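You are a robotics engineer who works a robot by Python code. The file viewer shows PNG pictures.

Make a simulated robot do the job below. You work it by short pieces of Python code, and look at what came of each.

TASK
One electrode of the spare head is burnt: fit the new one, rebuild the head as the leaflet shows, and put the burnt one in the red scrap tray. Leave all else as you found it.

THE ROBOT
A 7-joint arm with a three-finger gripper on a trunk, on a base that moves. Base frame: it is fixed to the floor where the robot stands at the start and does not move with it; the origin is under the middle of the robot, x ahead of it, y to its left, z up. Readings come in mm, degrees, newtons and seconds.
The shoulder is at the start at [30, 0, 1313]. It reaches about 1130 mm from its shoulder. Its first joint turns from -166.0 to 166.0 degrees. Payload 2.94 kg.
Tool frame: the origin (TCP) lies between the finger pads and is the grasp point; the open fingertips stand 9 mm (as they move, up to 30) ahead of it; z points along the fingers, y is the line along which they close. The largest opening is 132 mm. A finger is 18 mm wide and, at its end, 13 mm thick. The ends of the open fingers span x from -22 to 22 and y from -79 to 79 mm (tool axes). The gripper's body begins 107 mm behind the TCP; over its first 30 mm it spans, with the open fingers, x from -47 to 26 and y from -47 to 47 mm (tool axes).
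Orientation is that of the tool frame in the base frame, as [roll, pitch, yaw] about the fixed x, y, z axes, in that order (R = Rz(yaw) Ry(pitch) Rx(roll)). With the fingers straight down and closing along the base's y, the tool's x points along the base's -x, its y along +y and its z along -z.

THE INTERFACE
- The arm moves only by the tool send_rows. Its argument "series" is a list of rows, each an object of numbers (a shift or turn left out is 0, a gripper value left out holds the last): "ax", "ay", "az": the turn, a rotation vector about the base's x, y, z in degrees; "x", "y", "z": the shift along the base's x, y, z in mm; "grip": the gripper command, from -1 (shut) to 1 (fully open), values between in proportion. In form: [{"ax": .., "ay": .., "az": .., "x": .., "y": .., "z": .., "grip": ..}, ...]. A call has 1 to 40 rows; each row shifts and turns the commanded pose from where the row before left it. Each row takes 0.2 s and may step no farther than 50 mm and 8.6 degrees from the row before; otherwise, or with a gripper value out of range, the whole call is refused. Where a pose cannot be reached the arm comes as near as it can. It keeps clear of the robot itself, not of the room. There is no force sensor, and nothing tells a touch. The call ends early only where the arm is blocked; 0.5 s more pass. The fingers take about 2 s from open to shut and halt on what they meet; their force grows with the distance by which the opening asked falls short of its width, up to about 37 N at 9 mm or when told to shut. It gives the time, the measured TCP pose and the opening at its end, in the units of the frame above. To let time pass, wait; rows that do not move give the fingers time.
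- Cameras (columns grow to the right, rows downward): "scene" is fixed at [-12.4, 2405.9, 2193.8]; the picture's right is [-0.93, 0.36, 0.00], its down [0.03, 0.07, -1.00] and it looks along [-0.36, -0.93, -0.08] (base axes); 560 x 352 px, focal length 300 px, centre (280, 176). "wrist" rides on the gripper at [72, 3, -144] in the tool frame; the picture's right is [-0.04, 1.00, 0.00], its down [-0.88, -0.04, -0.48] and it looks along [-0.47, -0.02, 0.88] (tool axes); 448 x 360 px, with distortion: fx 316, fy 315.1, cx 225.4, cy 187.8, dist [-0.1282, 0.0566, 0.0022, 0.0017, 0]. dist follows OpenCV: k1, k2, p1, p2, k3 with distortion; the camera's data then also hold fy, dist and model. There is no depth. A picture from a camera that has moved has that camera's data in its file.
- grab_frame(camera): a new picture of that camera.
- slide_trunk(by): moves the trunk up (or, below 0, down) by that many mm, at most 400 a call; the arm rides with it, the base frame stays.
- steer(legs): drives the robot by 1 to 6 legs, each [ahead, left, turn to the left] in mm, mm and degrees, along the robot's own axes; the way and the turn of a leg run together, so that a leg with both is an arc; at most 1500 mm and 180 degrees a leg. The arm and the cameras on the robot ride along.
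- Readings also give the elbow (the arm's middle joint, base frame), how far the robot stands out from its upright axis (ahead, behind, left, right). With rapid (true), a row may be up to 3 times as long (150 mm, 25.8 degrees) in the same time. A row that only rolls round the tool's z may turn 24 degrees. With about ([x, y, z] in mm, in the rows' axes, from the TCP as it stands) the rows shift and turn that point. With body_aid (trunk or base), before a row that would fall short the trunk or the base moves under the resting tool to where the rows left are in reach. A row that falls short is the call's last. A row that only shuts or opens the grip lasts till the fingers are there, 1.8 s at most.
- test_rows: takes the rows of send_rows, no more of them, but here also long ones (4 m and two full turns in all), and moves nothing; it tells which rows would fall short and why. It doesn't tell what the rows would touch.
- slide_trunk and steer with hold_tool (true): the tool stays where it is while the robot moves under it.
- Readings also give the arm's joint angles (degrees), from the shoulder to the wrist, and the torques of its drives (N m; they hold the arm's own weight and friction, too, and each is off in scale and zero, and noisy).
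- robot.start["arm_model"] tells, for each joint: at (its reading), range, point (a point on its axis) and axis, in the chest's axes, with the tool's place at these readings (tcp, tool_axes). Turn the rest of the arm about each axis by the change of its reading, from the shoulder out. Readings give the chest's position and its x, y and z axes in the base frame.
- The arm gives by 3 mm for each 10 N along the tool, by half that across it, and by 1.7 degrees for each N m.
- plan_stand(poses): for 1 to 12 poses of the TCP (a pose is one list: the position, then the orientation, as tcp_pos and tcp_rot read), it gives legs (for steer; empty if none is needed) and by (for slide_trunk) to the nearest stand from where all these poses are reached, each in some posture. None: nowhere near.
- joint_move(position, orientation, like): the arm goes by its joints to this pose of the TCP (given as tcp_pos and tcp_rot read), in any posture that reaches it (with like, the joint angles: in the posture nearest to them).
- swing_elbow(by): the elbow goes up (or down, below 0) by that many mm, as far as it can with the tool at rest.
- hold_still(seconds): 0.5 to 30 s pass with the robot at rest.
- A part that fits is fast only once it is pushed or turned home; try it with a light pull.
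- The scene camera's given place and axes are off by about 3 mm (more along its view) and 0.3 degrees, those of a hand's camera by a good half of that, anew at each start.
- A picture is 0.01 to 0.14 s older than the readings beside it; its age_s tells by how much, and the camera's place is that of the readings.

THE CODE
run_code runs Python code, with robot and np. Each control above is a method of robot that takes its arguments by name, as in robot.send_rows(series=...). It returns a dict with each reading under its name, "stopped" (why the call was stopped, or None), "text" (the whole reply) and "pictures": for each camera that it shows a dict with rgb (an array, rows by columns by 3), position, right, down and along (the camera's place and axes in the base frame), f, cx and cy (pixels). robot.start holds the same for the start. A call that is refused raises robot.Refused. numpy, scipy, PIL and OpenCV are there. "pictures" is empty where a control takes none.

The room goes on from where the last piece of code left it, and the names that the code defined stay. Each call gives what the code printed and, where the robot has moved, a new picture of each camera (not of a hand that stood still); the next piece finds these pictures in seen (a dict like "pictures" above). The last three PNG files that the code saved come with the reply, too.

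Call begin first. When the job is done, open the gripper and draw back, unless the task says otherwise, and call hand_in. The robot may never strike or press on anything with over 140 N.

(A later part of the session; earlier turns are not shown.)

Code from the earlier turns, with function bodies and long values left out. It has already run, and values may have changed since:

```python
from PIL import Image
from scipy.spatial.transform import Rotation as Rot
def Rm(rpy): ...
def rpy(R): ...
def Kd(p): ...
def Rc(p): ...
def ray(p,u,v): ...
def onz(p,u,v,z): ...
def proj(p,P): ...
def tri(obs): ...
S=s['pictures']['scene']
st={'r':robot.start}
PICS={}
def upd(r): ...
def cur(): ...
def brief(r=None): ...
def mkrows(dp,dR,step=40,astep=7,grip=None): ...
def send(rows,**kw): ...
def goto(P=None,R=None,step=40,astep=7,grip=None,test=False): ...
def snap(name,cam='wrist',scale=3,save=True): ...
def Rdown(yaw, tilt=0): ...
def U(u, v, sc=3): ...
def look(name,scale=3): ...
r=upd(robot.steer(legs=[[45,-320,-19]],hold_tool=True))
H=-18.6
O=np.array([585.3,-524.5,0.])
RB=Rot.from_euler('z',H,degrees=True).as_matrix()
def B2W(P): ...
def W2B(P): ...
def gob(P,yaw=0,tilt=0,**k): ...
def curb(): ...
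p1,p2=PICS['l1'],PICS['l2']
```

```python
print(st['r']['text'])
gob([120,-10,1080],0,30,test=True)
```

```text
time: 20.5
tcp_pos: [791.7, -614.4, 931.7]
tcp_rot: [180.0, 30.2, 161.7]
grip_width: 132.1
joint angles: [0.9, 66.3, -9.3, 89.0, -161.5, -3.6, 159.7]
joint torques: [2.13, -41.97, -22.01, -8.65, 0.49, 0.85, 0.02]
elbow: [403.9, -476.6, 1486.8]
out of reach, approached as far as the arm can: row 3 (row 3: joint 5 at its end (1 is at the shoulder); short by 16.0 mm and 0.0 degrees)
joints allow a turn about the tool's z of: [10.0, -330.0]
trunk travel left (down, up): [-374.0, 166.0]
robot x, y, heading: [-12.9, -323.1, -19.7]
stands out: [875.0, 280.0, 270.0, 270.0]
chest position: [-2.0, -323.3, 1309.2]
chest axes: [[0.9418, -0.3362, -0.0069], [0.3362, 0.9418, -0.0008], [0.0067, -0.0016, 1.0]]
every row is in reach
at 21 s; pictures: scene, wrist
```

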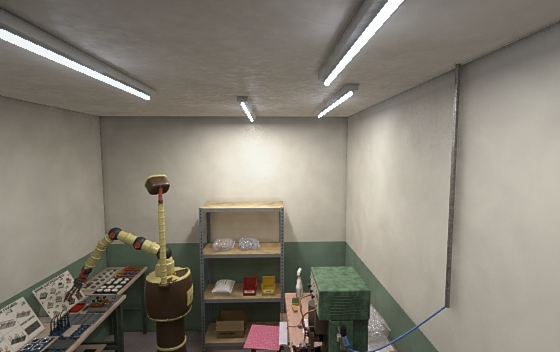

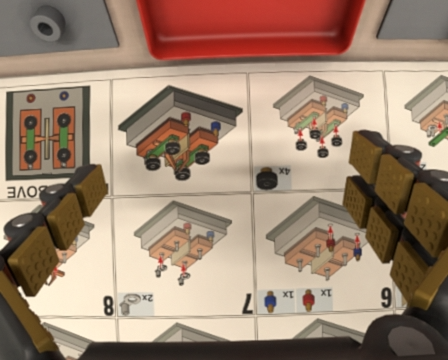

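```python
gob([60,-10,1130],0,30);brief()
r=upd(robot.joint_move(position=list(map(float,B2W([0,0,1120]))),orientation=list(map(float,rpy(Rdown(H,0)))),like=[0,11,30,95,0,43,0]));print(r['text'])
```

```text
t 23.0 pos [635.4, -553.0, 1130.0] rot [179.8, 30.0, 161.4] grip 132.1 stopped None
   q [0.5, 32.9, -8.5, 121.7, -164.0, -3.6, 162.8] tau [2.19, -29.55, -17.88, -9.02, 0.37, 0.77, 0.1]
time: 28.4
tcp_pos: [585.3, -524.7, 1119.9]
tcp_rot: [-180.0, -0.1, 161.5]
grip_width: 132.1
joint angles: [-0.7, 37.0, -11.2, 108.9, 0.1, 45.1, -0.4]
joint torques: [2.06, -32.79, -18.54, -9.24, 0.43, -0.27, 0.05]
elbow: [271.0, -418.5, 1651.7]
trunk travel left (down, up): [-374.0, 166.0]
robot x, y, heading: [-12.9, -323.1, -19.8]
stands out: [682.0, 280.0, 270.0, 270.0]
chest position: [-2.5, -322.0, 1290.3]
chest axes: [[0.9417, -0.3363, -0.0055], [0.3363, 0.9418, -0.001], [0.0055, -0.0009, 1.0]]
at 28 s; pictures: scene, wrist
```

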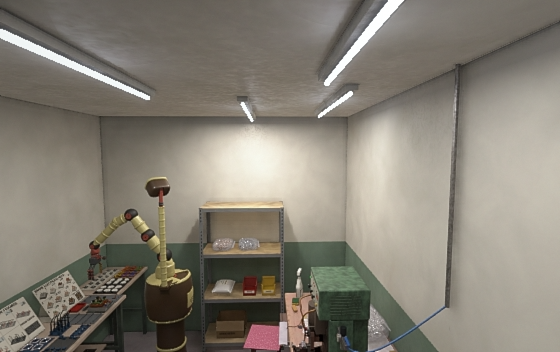

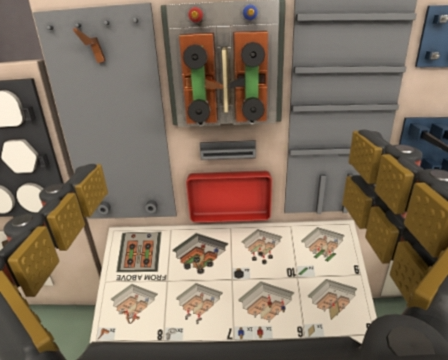

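```python
look('h0')
gob([-15,0,950],0,0);brief();look('h1')
gob([0,0,945],0,-25);brief();look('h2')
```

```text
t 29.9 pos [572.1, -518.2, 951.6] rot [-179.9, 0.0, 161.4] grip 132.1 stopped None
   q [-1.0, 48.3, -2.6, 107.8, -0.1, 26.2, 0.1] tau [2.22, -34.36, -18.11, -6.03, 0.47, -0.27, -0.03]
t 31.2 pos [584.6, -526.7, 944.3] rot [179.8, -25.0, 161.3] grip 132.1 stopped None
   q [-0.6, 63.8, -7.1, 84.1, 0.1, 64.0, -0.4] tau [1.54, -40.13, -21.07, -7.28, 0.34, 0.63, 0.01]
at 31 s; pictures: scene, wrist, h0.png, h1.png, h2.png
```

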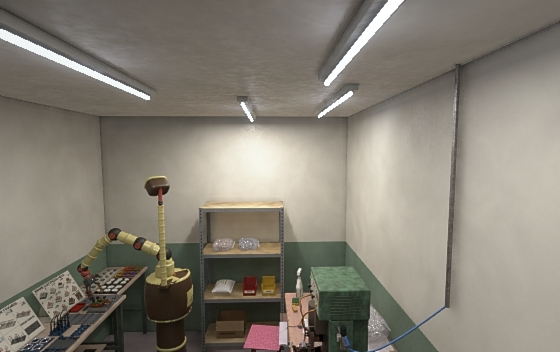

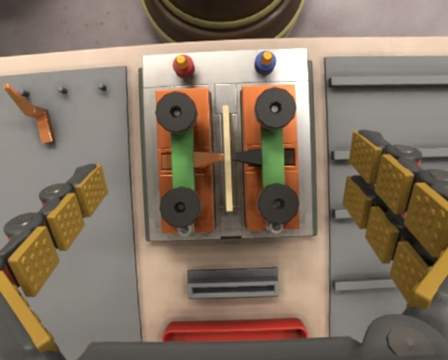

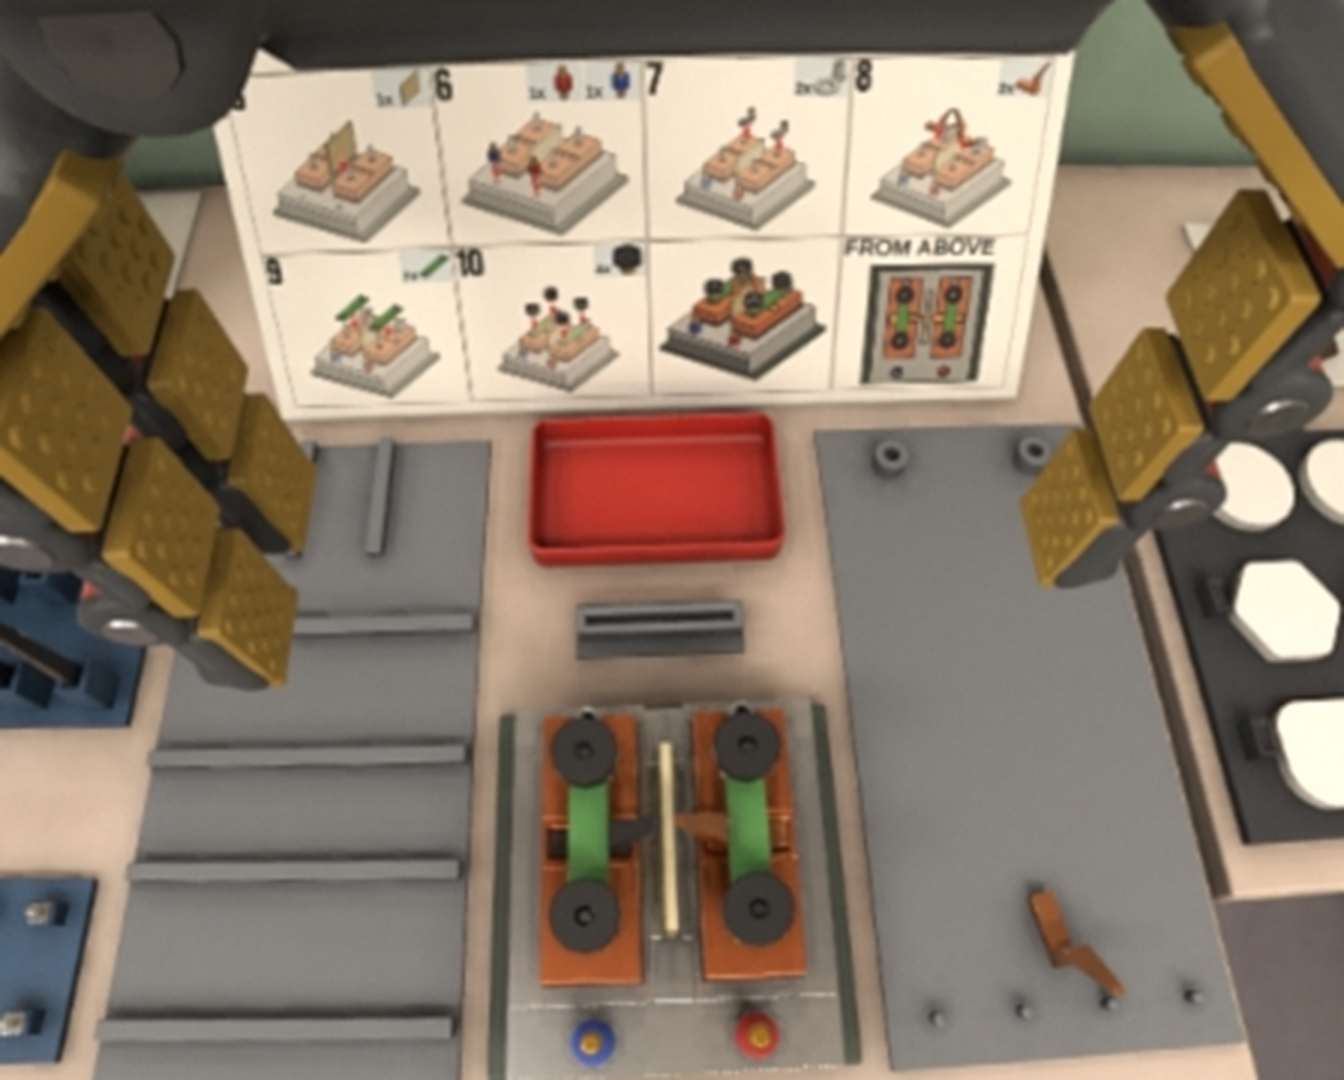

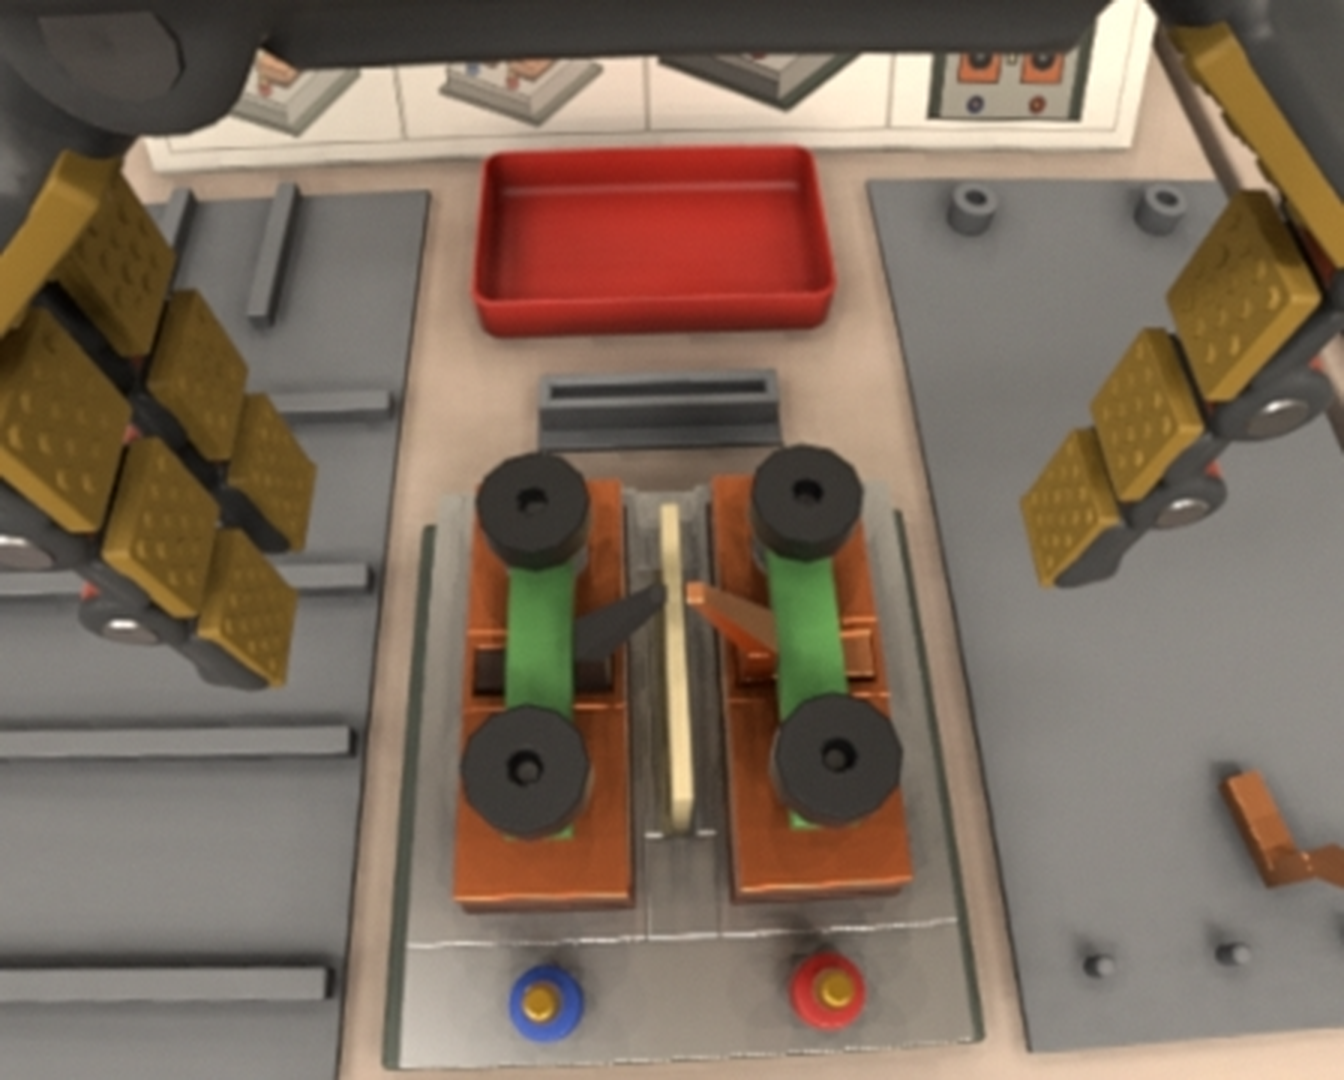

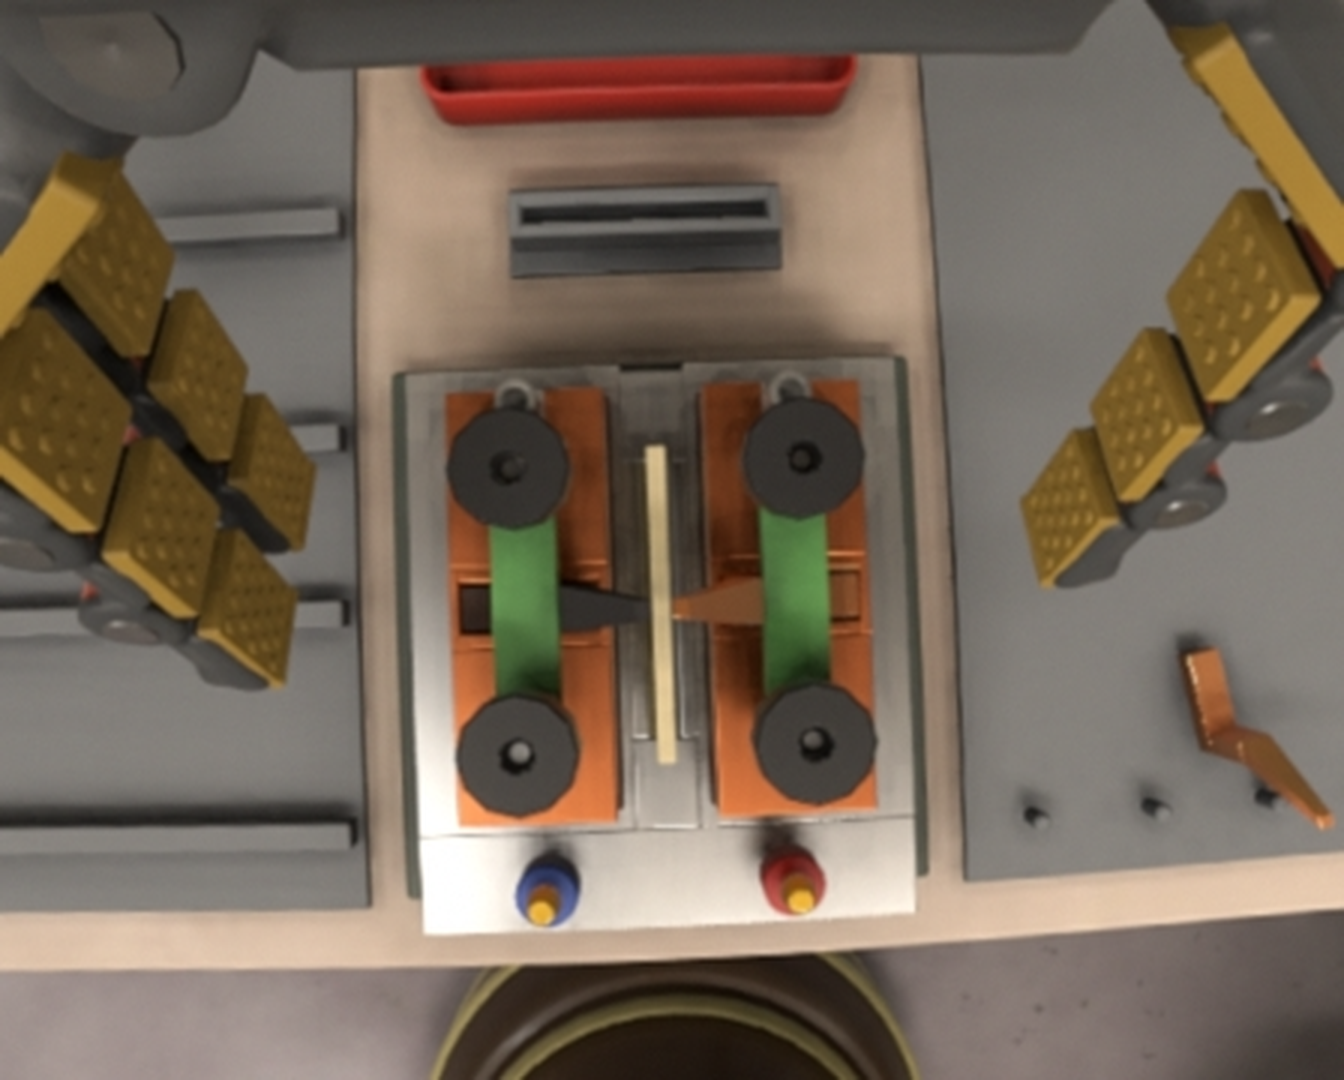

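```python
gob([0,30,980],0,0)
gob([0,40,950],-90,0);brief();look('h3')
gob([0,85,920],-90,35);brief();look('h4')
gob([0,60,980],-90,0)
gob([-20,30,980],0,0)
gob([-80,20,915],0,35);brief();look('h5')
```

```text
t 35.6 pos [598.7, -488.1, 947.9] rot [180.0, 0.3, 71.2] grip 132.1 stopped None
   q [-4.6, 48.5, 1.1, 102.7, -0.4, 27.3, 94.1] tau [1.93, -35.18, -19.44, -6.87, 0.41, -0.36, 0.02]
t 37.1 pos [610.0, -442.8, 923.0] rot [-179.8, 34.9, 71.5] grip 132.1 stopped None
   q [-22.6, 58.5, 3.0, 91.0, -43.4, 50.8, 146.6] tau [2.45, -38.82, -19.85, -6.38, -0.25, 0.72, 0.07]
t 45.1 pos [515.5, -481.0, 914.7] rot [-179.7, 34.9, 161.3] grip 132.1 stopped None
   q [-3.8, 19.3, 47.9, 109.4, 3.6, -31.6, -0.7] tau [1.7, -25.12, -17.19, -2.96, 0.33, -1.49, 0.06]
at 45 s; pictures: scene, wrist, h3.png, h4.png, h5.png
```

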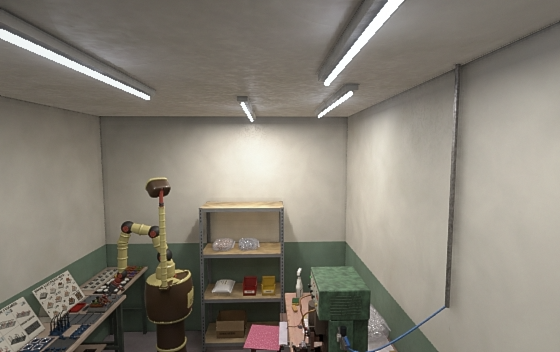

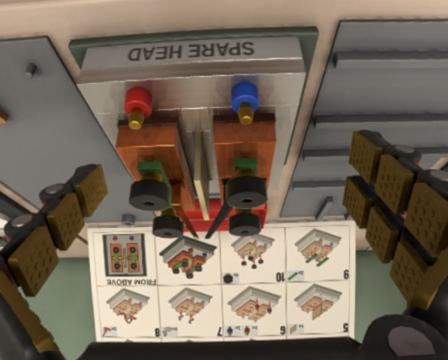

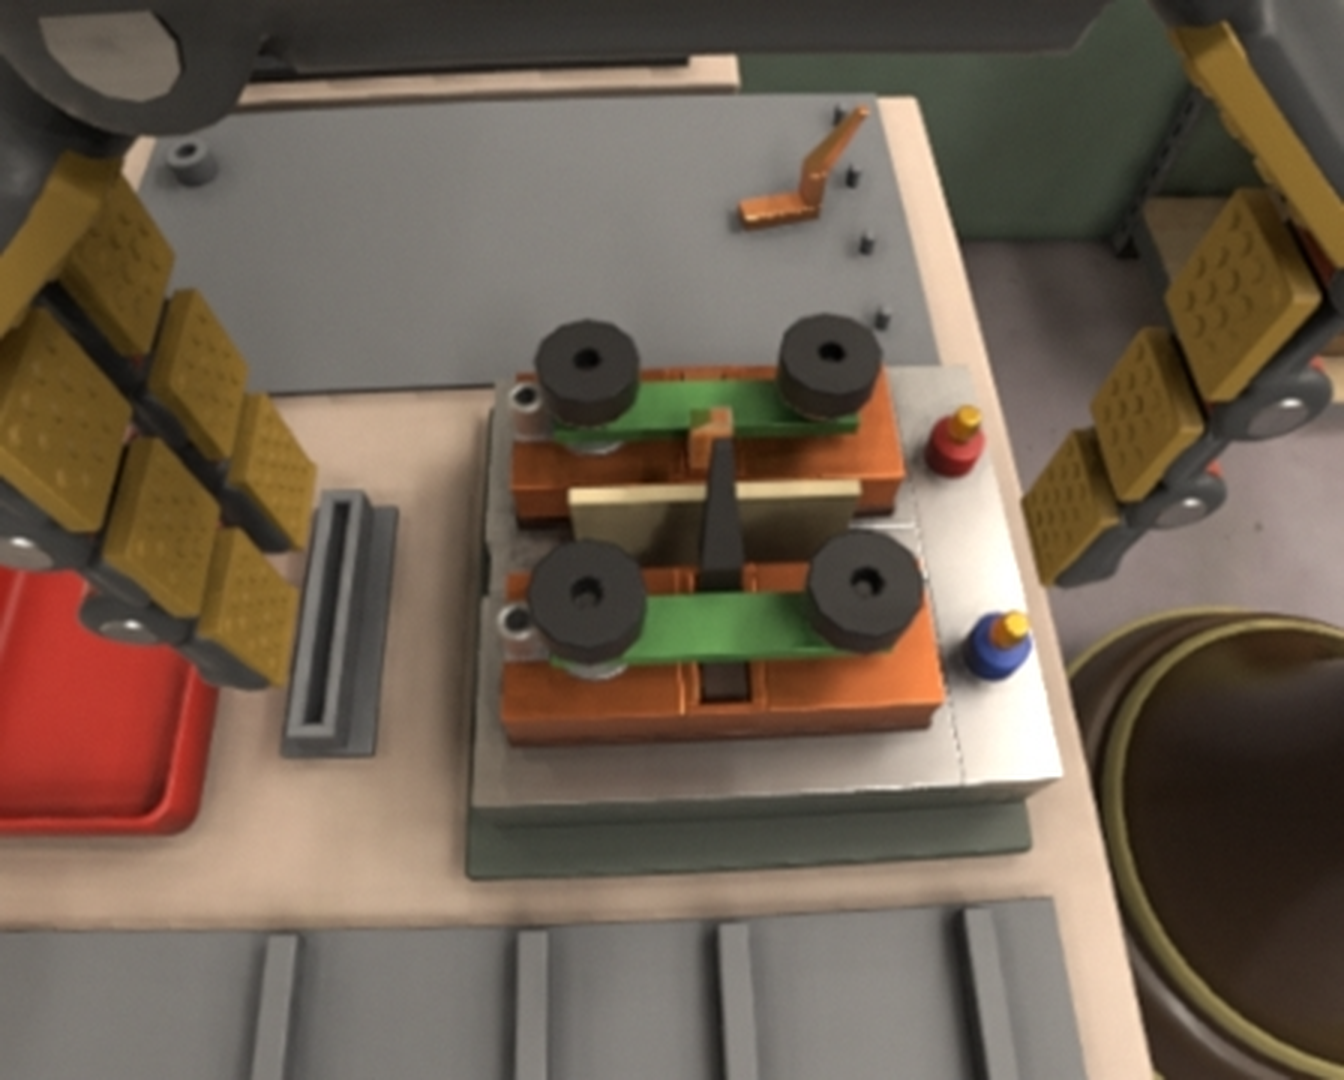

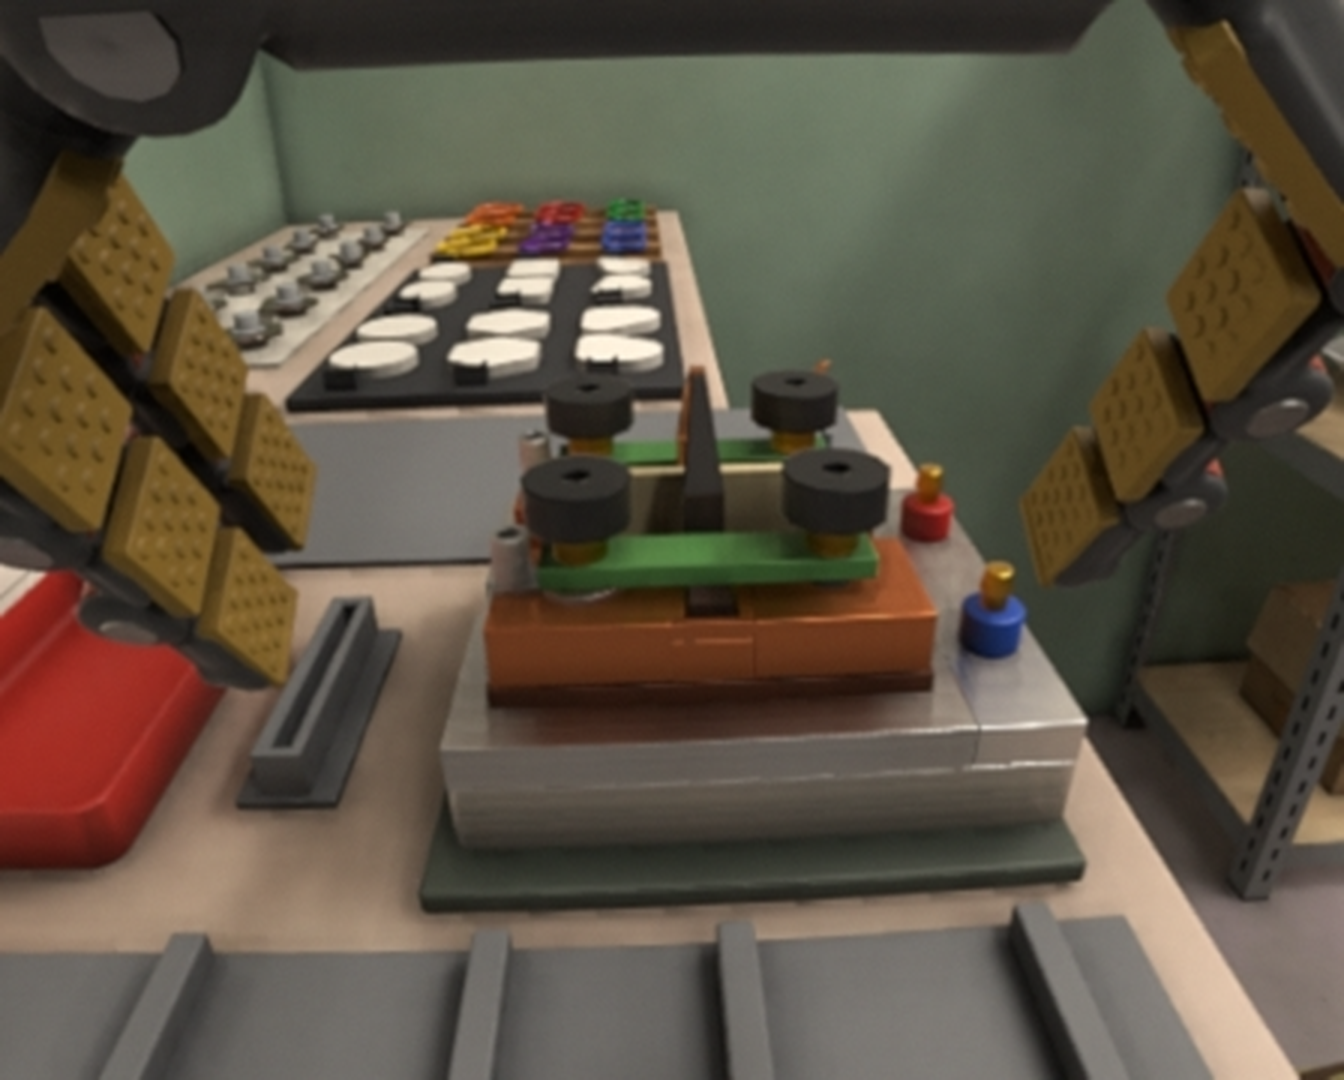

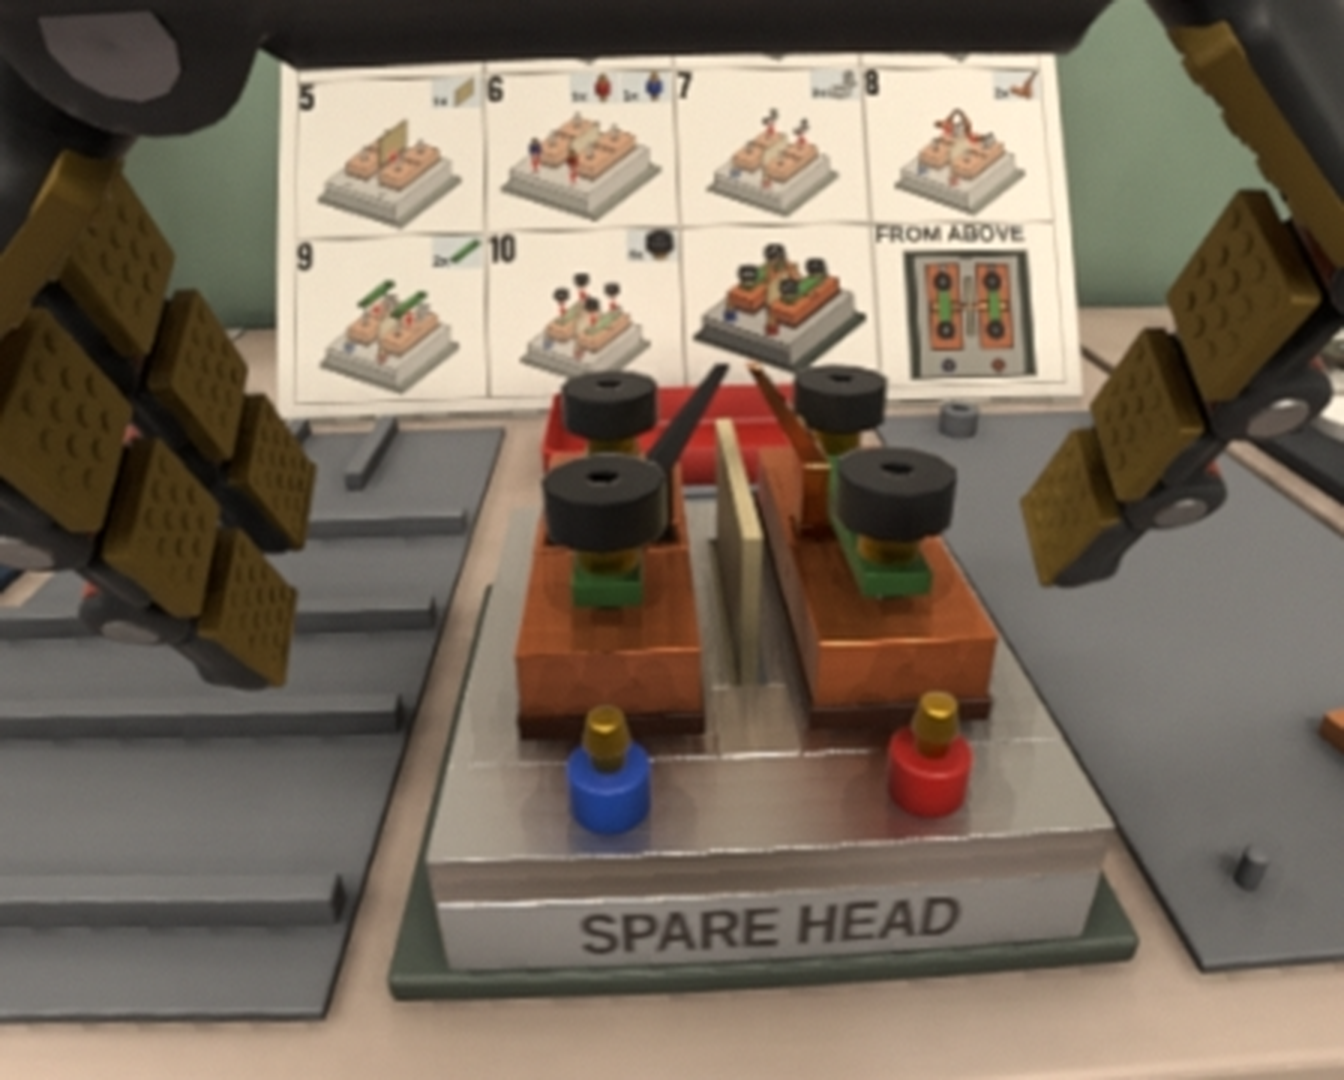

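```python
gob([-60,20,970],0,0);brief()
from scipy.optimize import least_squares
OBS={
'FL':dict(h0=(584,916),h1=(525,768),h2=(518,755),h3=(866,581),h4=(836,467),h5=(603,476)),
'FR':dict(h0=(759,909),h1=(838,757),h2=(815,743),h3=(830,352),h4=(795,381),h5=(897,467)),
'BL':dict(h0=(584,750),h1=(532,500),h2=(508,467),h3=(587,591),h4=(576,474),h5=(609,384)),
'BR':dict(h0=(747,744),h1=(807,492),h2=(803,458),h3=(587,359),h4=(589,387),h5=(840,378)),
'blue':dict(h0=(591,1043),h1=(539,1002),h2=(541,912),h3=(1015,624),h4=(998,569),h5=(604,714)),
'red':dict(h0=(760,1037),h1=(836,988),h2=(800,900),h3=(968,415),h4=(931,469),h5=(938,700)),
'ring1':dict(h0=(892,454),h1=(974,196),h5=(959,408),h3=(187,151)),
'pin1':dict(h0=(938,1021),h1=(1103,966),h2=(1040,822),h3=(884,313),h5=(1256,853)),
'pin2':dict(h0=(1026,1013),h1=(1240,954),h2=(1163,813),h3=(869,238)),
'matL':dict(h0=(491,442),h1=(430,192),h5=(505,428)),
'matR':dict(h0=(890,1068),h1=(1029,1050),h2=(967,879),h5=(1202,967)),
}
for k,o in OBS.items():
    X,e=tri([(PICS[n],*U(*uv)) for n,uv in o.items()]);print(k,W2B(X),e)
for n in ['h0','h1','h2','h3','h4','h5']:
    p=PICS[n];R=Rm(p['rot']);print(n,R.T@(p['position']-p['tcp']),rpy(R.T@Rc(p)))
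```

```text
t 47.9 pos [535.9, -484.2, 970.6] rot [179.9, -0.2, 161.4] grip 132.1 stopped None
   q [-2.9, 31.8, 25.6, 98.7, 0.5, 23.8, 1.4] tau [2.29, -31.67, -19.48, -5.91, 0.45, -0.33, 0.0]
FL [-41.76  30.51 910.02] [0.44 0.58 1.54 1.59 0.68 0.94]
FR [-42.16 -30.83 910.09] [0.2  0.44 1.66 1.65 0.58 0.97]
BL [ 17.82  30.06 910.15] [0.61 0.9  1.51 1.81 0.66 1.43]
BR [ 17.29 -31.18 910.16] [0.66 0.74 1.48 1.86 0.77 1.41]
blue [-84.23  30.99 881.61] [0.23 0.8  0.97 1.34 0.59 0.58]
red [-84.72 -30.3  881.61] [0.1  1.01 1.21 1.53 0.77 0.53]
ring1 [ 152.82 -119.65  872.51] [12.83  9.53 24.26 28.81]
pin1 [ -84.24 -109.22  832.64] [0.72 0.94 1.05 1.12 0.36]
pin2 [ -84.26 -146.56  833.6 ] [0.46 0.65 0.95 1.16]
matL [216.52  88.26 820.6 ] [0.72 0.95 0.68]
matR [-102.44  -89.79  820.38] [0.39 0.33 0.36 0.38]
h0 [  72.39    3.81 -143.27] [-28.38   0.01  92.5 ]
h1 [  71.26    3.63 -142.21] [-28.48   0.02  92.6 ]
h2 [  70.65    4.44 -144.35] [-28.23   0.12  92.45]
h3 [  71.54    2.32 -145.88] [-28.35   0.    92.48]
h4 [  74.01    4.21 -143.09] [-28.56  -0.04  92.4 ]
h5 [  72.15    2.97 -141.8 ] [-28.34  -0.06  92.42]
at 48 s; pictures: scene, wrist
```

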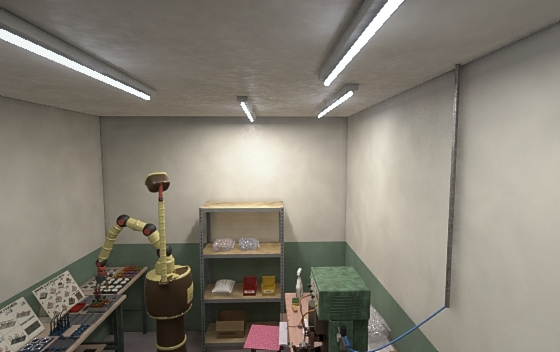

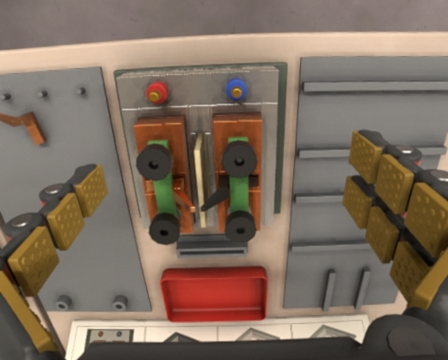

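```python
OBS['ring1'].pop('h3',None)
def corr(p,m):
    q=dict(p);R=Rc(p)
    q['position']=np.array(p['position'])+R@m[:3]
    R2=R@Rot.from_rotvec(m[3:6],degrees=True).as_matrix()
    q['right'],q['down'],q['along']=R2[:,0],R2[:,1],R2[:,2]
    return q
names=list(OBS)
X0=np.array([tri([(PICS[n],*U(*uv)) for n,uv in OBS[k].items()])[0] for k in names])
def res(x,pics):
    m=x[:6];X=x[6:].reshape(-1,3);out=[]
    for k,P in zip(names,X):
        for n,uv in OBS[k].items():
            out+=list(proj(corr(pics[n],m),P)[0]-np.array(U(*uv)))
    return np.r_[np.array(out)/0.4,m[:3]/2,m[3:]/0.2]
sol=least_squares(res,np.r_[np.zeros(6),X0.ravel()],args=(PICS,))
print(sol.x[:6],np.sqrt(np.mean((sol.fun[:-6]*.4)**2)))
for k,P in zip(names,sol.x[6:].reshape(-1,3)):print(k,W2B(P))
print((sol.fun[:-6]*.4).reshape(-1,2)[:24].reshape(4,12))
cov=np.linalg.inv(sol.jac.T@sol.jac);print(np.sqrt(np.diag(cov))[:9])
# repeated readings
for i in range(3):
    r=robot.grab_frame(camera='wrist');print({k:v for k,v in r.items() if k not in('pictures',)},r['pictures']['wrist']['position'])
r=upd(robot.hold_still(seconds=0.5));brief();print(robot.grab_frame(camera='wrist')['pictures']['wrist']['position'])
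```

```text
[-1.38 -3.08 -0.77 -0.2   0.27 -0.4 ] 0.4331779598883414
FL [-43.52  30.33 907.51]
FR [-43.47 -31.51 907.79]
BL [ 16.8   30.51 907.59]
BR [ 16.69 -31.45 907.75]
blue [-86.3   30.41 879.21]
red [-86.21 -31.21 879.49]
ring1 [ 191.9  -128.45  832.8 ]
pin1 [ -84.98 -110.27  830.91]
pin2 [ -84.85 -148.13  831.32]
matL [215.89  90.11 819.13]
matR [-103.75  -90.76  819.55]
[[-0.01  0.03  0.05 -0.18 -0.72  0.06  0.61  0.08 -0.73 -0.39  0.56  0.52]
 [ 0.09 -0.08 -0.02  0.35 -0.47 -0.18  0.29 -0.6  -0.78 -0.53 -0.12  0.53]
 [ 0.06  0.06 -0.02 -0.71 -0.83 -0.13  0.87 -0.26 -0.46 -0.3   0.61  0.99]
 [-0.09 -0.15  0.18 -0.49 -0.55  0.09  0.45 -0.7  -0.29 -0.18 -0.11  0.86]]
[0.31 0.23 0.69 0.05 0.07 0.08 0.21 0.17 0.25]
{'stopped': None, 'text': 'taken', 'taken': ''} [ 468.2 -459.5 1114.5]
{'stopped': None, 'text': 'taken', 'taken': ''} [ 468.2 -459.5 1114.5]
{'stopped': None, 'text': 'taken', 'taken': ''} [ 468.2 -459.5 1114.5]
t 48.5 pos [535.7, -484.2, 970.4] rot [179.9, -0.1, 161.4] grip 132.1 stopped None
   q [-2.9, 31.9, 25.6, 98.7, 0.5, 23.7, 1.4] tau [1.99, -31.07, -19.18, -6.07, 0.38, -0.22, 0.04]
[ 467.8 -459.5 1114.2]
at 48 s; pictures: scene, wrist
```

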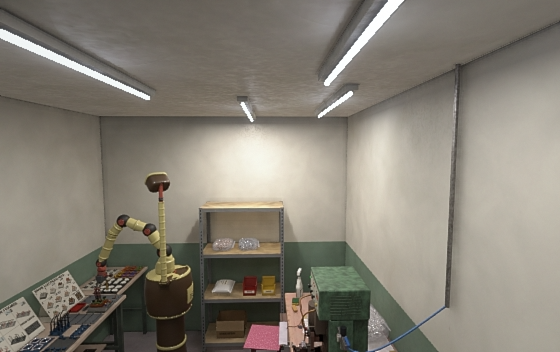

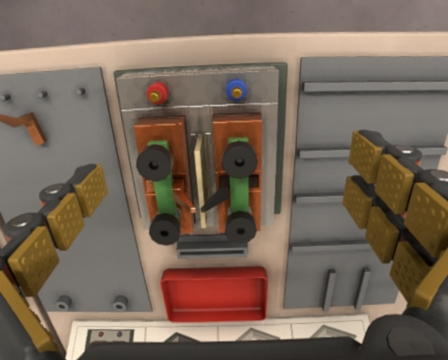

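```python
MC=sol.x[:6].copy()
LOG=[]
_send=send
def grip(g,wait=0):
    r=upd(robot.send_rows(series=[dict(grip=float(g))]+[dict()]*0))
    if wait: r=upd(robot.hold_still(seconds=wait))
    return r
gob([60,-170,990],0,0);brief()
look('g132')
ims=[]
for g in (0,-0.4,-0.6,-0.8,-1):
    r=grip(g);print(g,r['grip_width'],r['time'])
    p=snap('g%.1f'%g,save=False);p['w']=r['grip_width']
    ims.append(p['rgb'][::-1,::-1][20:260,104:344])
Image.fromarray(np.vstack([np.hstack(ims[:2]),np.hstack(ims[2:4])])).resize((1440,1440),Image.LANCZOS).save('g.png')
Image.fromarray(ims[4]).resize((1200,1200),Image.LANCZOS).save('g0.png')
```

```text
t 50.8 pos [588.8, -705.1, 989.8] rot [180.0, 0.0, 161.3] grip 132.1 stopped None
   q [13.7, 44.6, 17.3, 77.4, 0.2, 40.3, -15.0] tau [1.82, -38.43, -22.53, -8.41, 0.31, -0.12, 0.05]
0 65.8 52.2
-0.4 39.5 53.4
-0.6 26.3 54.4
-0.8 13.5 55.4
-1 0.2 56.2
at 56 s; pictures: scene, wrist, g132.png, g.png, g0.png
```

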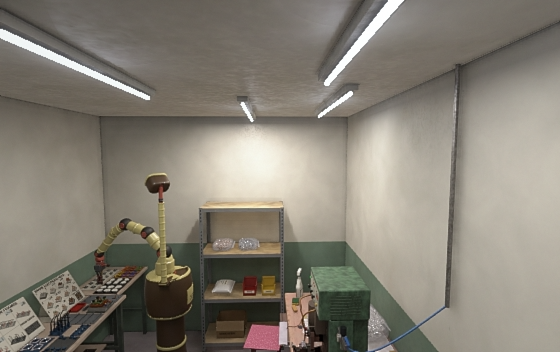

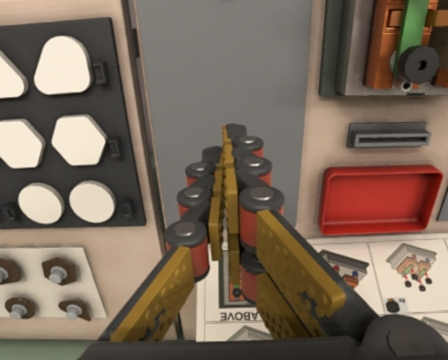

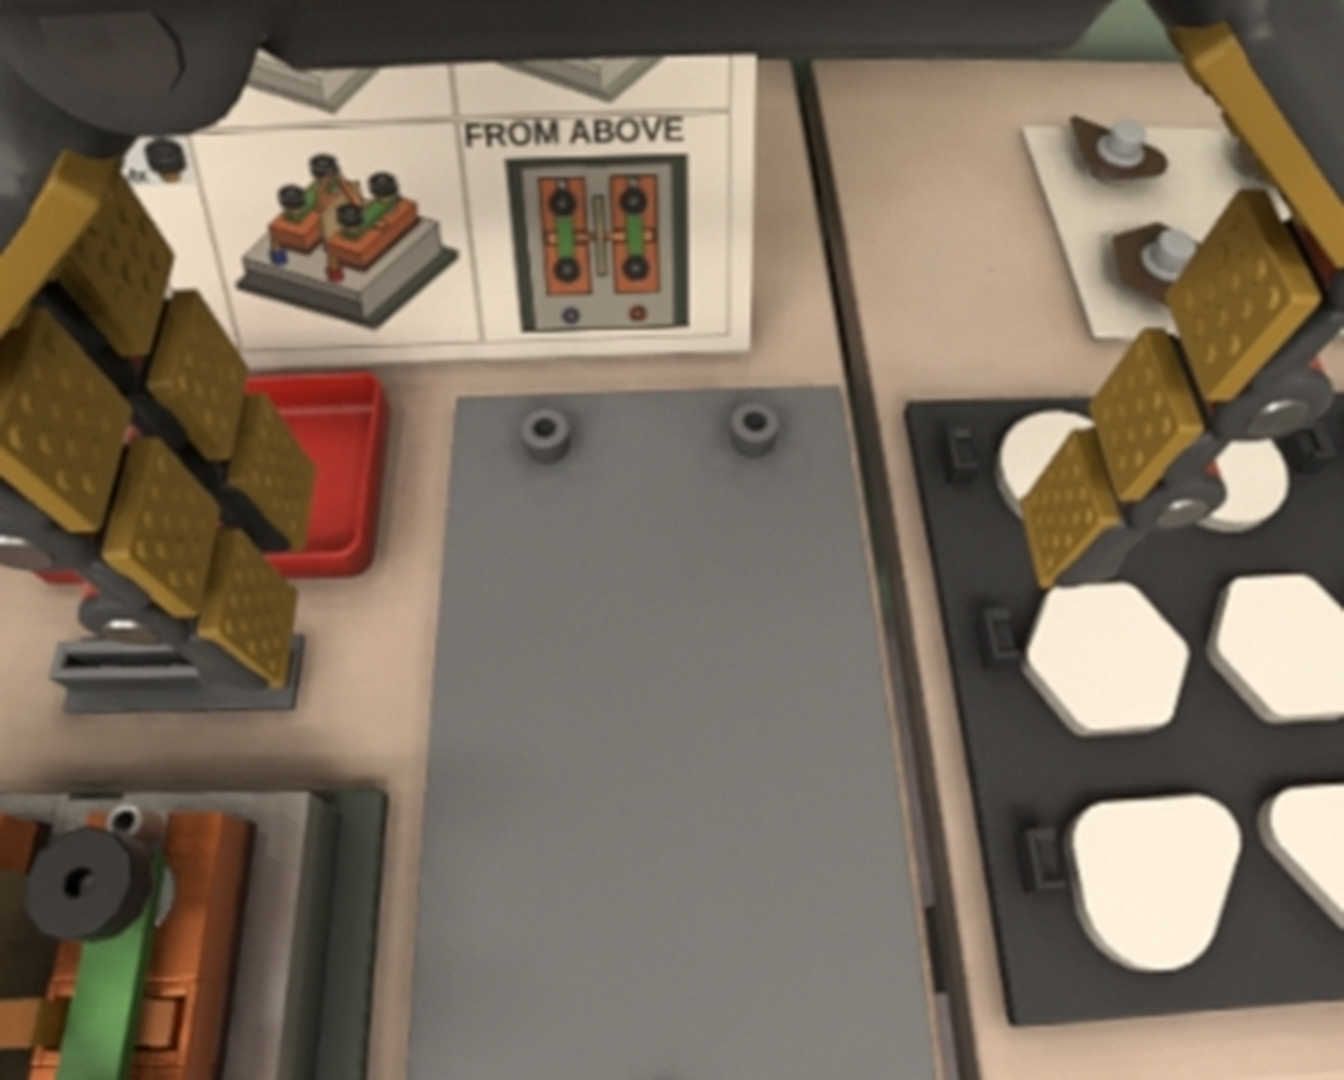

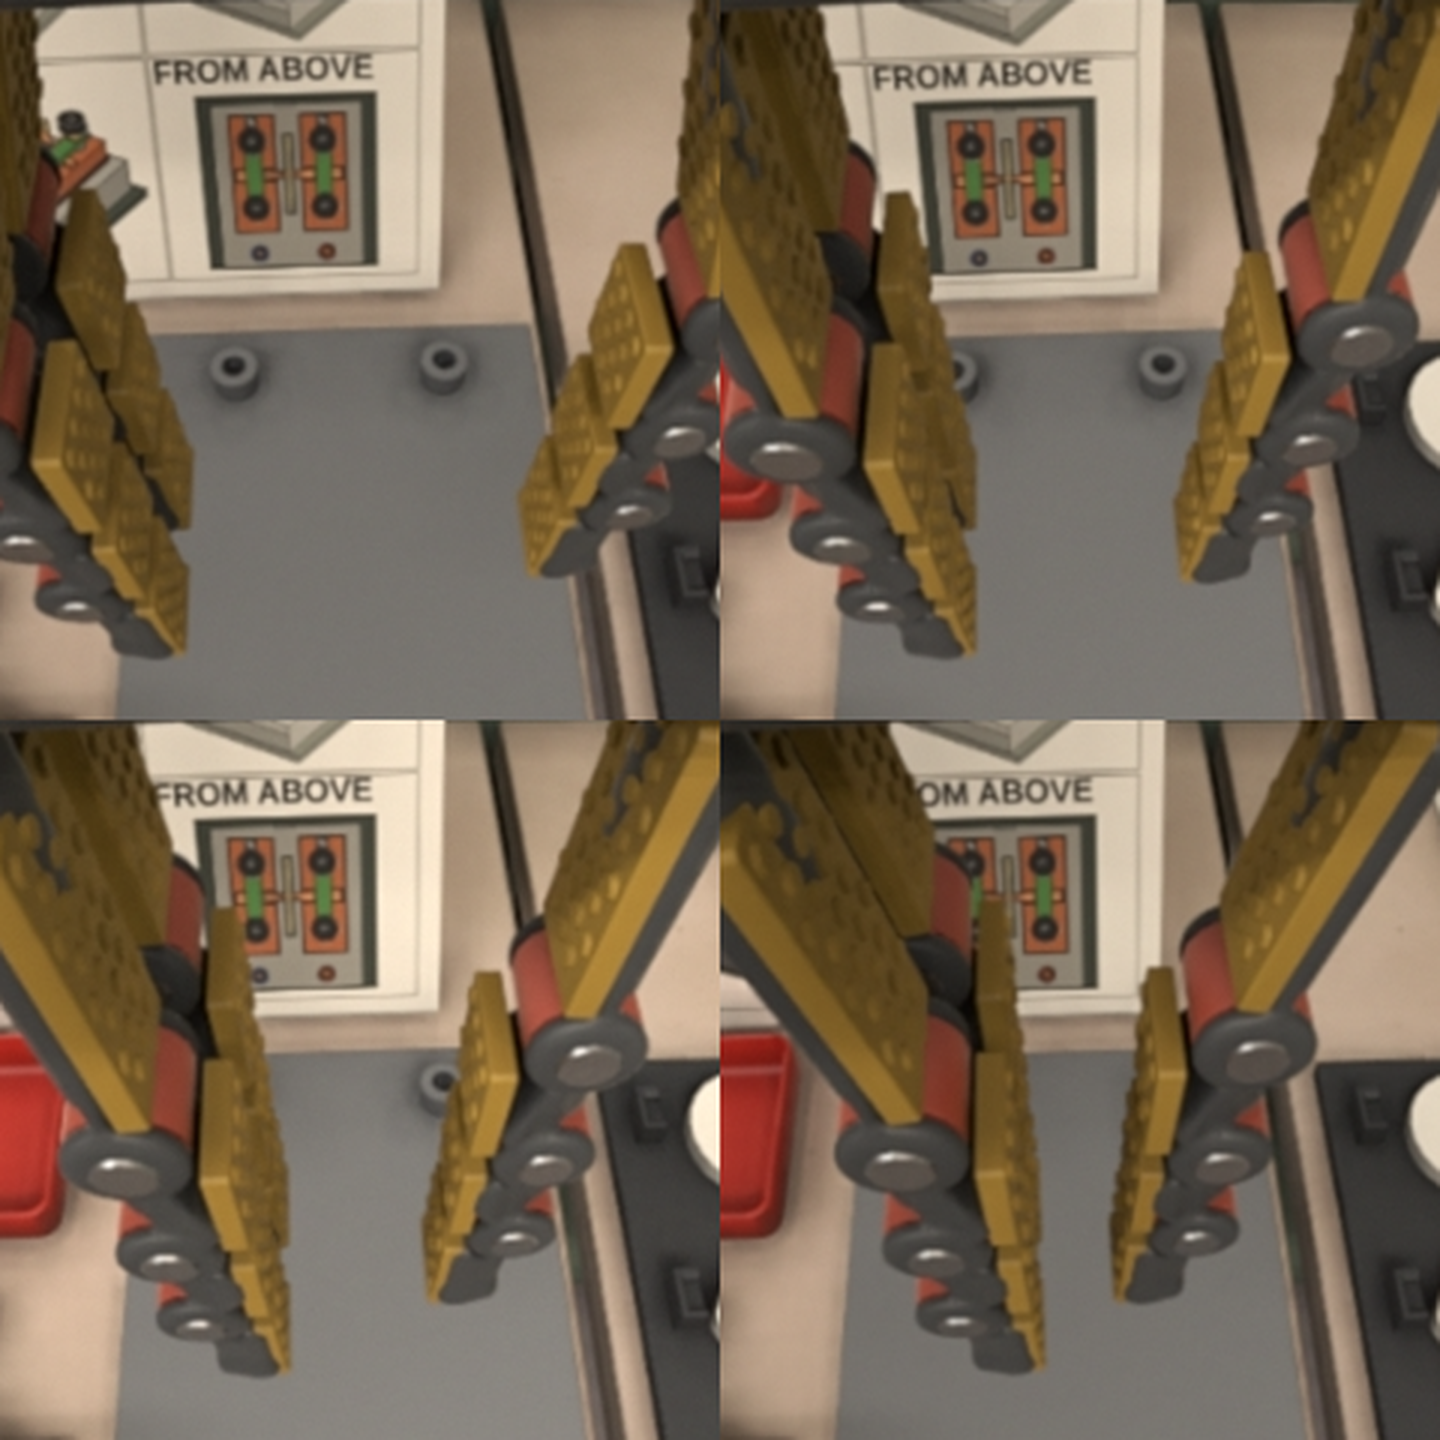

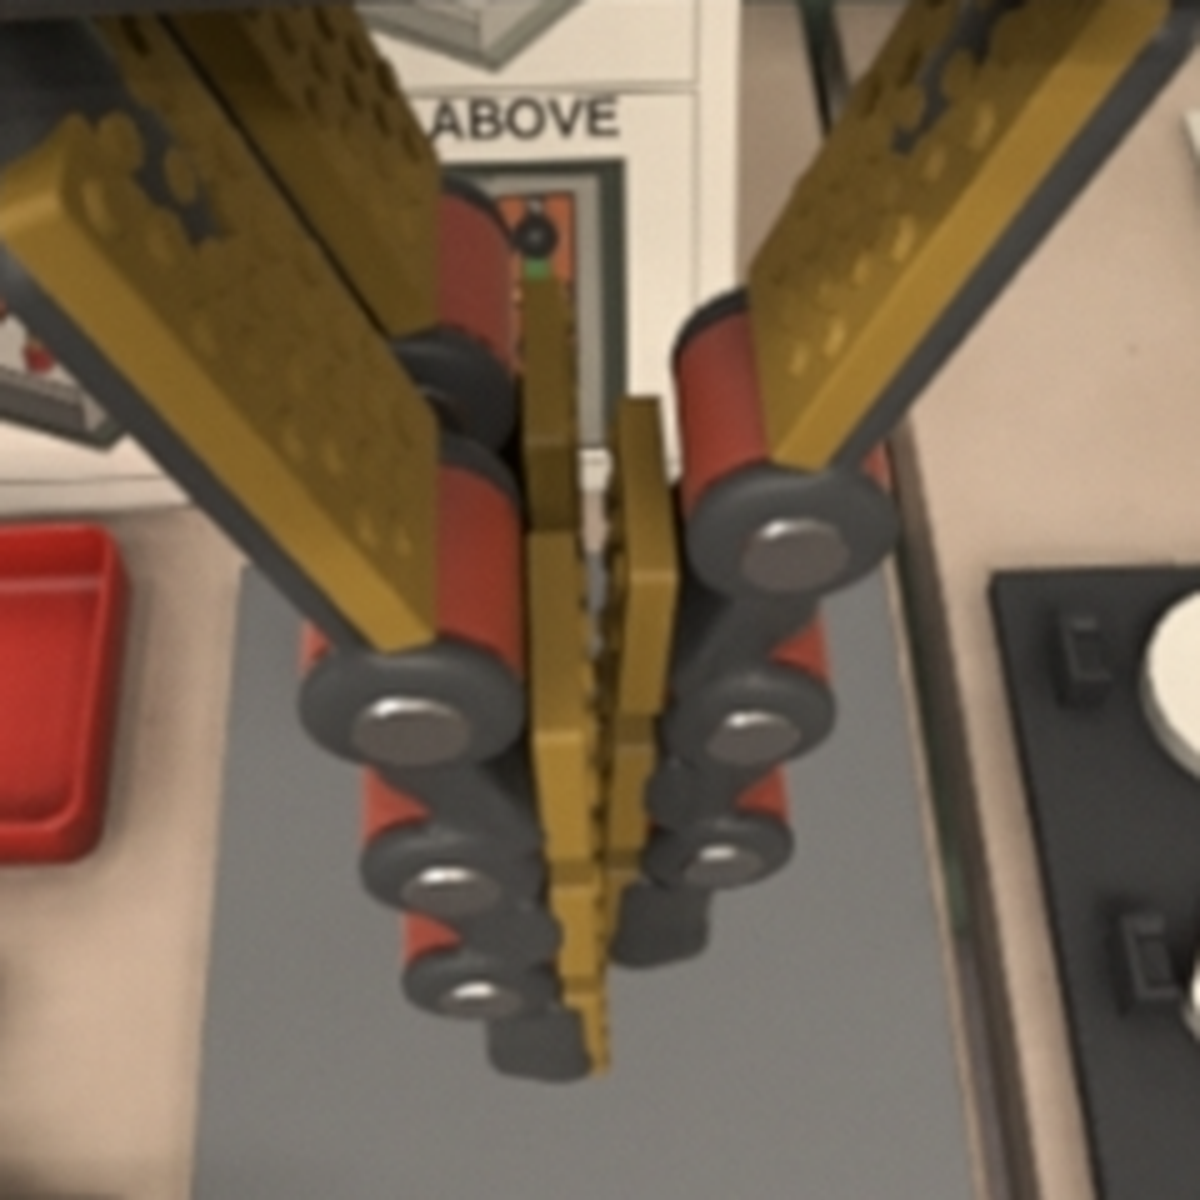

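```python
def mountstat():
    T=[];Q=[];seen_=set()
    for n,p in PICS.items():
        if 'tcp' not in p or tuple(p['tcp']) in seen_: continue
        seen_.add(tuple(p['tcp']))
        R=Rm(p['rot']);T.append(R.T@(p['position']-p['tcp']));Q.append(R.T@Rc(p))
    return np.array(T),Rot.from_matrix(np.array(Q))
T,Q=mountstat();print(len(T),T.mean(0),T.std(0),Q.mean().as_matrix().T.round(4),Q.as_euler('xyz',degrees=True).std(0))
TM=np.array([72.,3.2,-143.8]);QM=Q.mean().as_matrix()
def toolcam():
    p=dict(PICS['h0']);p['position']=TM.copy();p['right'],p['down'],p['along']=QM[:,0],QM[:,1],QM[:,2]
    return corr(p,MC)
def onplane(p,u,v,ax,val):
    o,r=ray(p,u,v);return o+r*(val-o[ax])/r[ax]
tc=toolcam();print(tc['position'])
def G(u,v,sc=3): return 447-((u+.5)/sc-.5+104),359-((v+.5)/sc-.5+20)
print('132',onplane(tc,*U(285,686),0,22),onplane(tc,*U(304,550),0,-4),onplane(tc,*U(1040,586),0,9))
print('66',onplane(tc,*G(186,656),0,22),onplane(tc,*G(191,527),0,-4),onplane(tc,*G(529,576),0,9))
print('39.5',onplane(tc,*G(976-720,655),0,22),onplane(tc,*G(975-720,528),0,-4),onplane(tc,*G(1180-720,583),0,9))
print('26',onplane(tc,*G(290,1372-720),0,22),onplane(tc,*G(428,1303-720),0,9))
print('13',onplane(tc,*G(1045-720,1368-720),0,22),onplane(tc,*G(1115-720,1302-720),0,9))
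print('0',onplane(tc,*G(608,1076,5),0,22),onplane(tc,*G(612,962,5),0,9))
print('pad tops 26',onplane(tc,*G(222,1175-720),0,22),onplane(tc,*G(495,1078-720),0,9))
for n in PICS:
    if n[0]=='g':print(n,PICS[n]['position'],PICS[n]['tcp'])
```

```text
18 [  72.11    3.79 -143.15] [0.89 0.84 0.99] [[-0.04  1.   -0.  ]
 [-0.88 -0.04 -0.48]
 [-0.48 -0.02  0.88]] [0.09 0.1  0.08]
[  75.13    1.95 -143.01]
132 [22.   66.44 12.5 ] [-4.   66.32 11.44] [  9.   -67.5    9.51]
66 [22.   32.35 32.81] [-4.   32.09 30.29] [  9.   -34.5   30.18]
39.5 [22.   19.01 33.39] [-4.   19.35 31.69] [  9.   -21.13  32.55]
26 [22.   12.42 32.09] [  9.   -14.74  31.89]
13 [22.    5.72 30.23] [ 9.   -8.2  30.68]
0 [22.   -1.74 29.44] [ 9.   -2.7  27.47]
pad tops 26 [ 22.    15.53 -46.55] [  9.   -17.81 -45.8 ]
g132 [ 522.  -679.9 1132.8] [588.8, -705.1, 989.8]
g0.0 [ 523.3 -679.6 1134.1] [589.0, -705.0, 989.6]
g-0.4 [ 521.5 -679.4 1132.8] [588.9, -705.5, 989.8]
g-0.6 [ 521.2 -679.6 1132.1] [588.7, -706.2, 988.9]
g-0.8 [ 521.7 -679.5 1132.7] [589.2, -706.2, 989.2]
g-1.0 [ 521.4 -681.5 1133.4] [589.8, -706.6, 989.9]
at 56 s; pictures: none, as the robot has not moved
```

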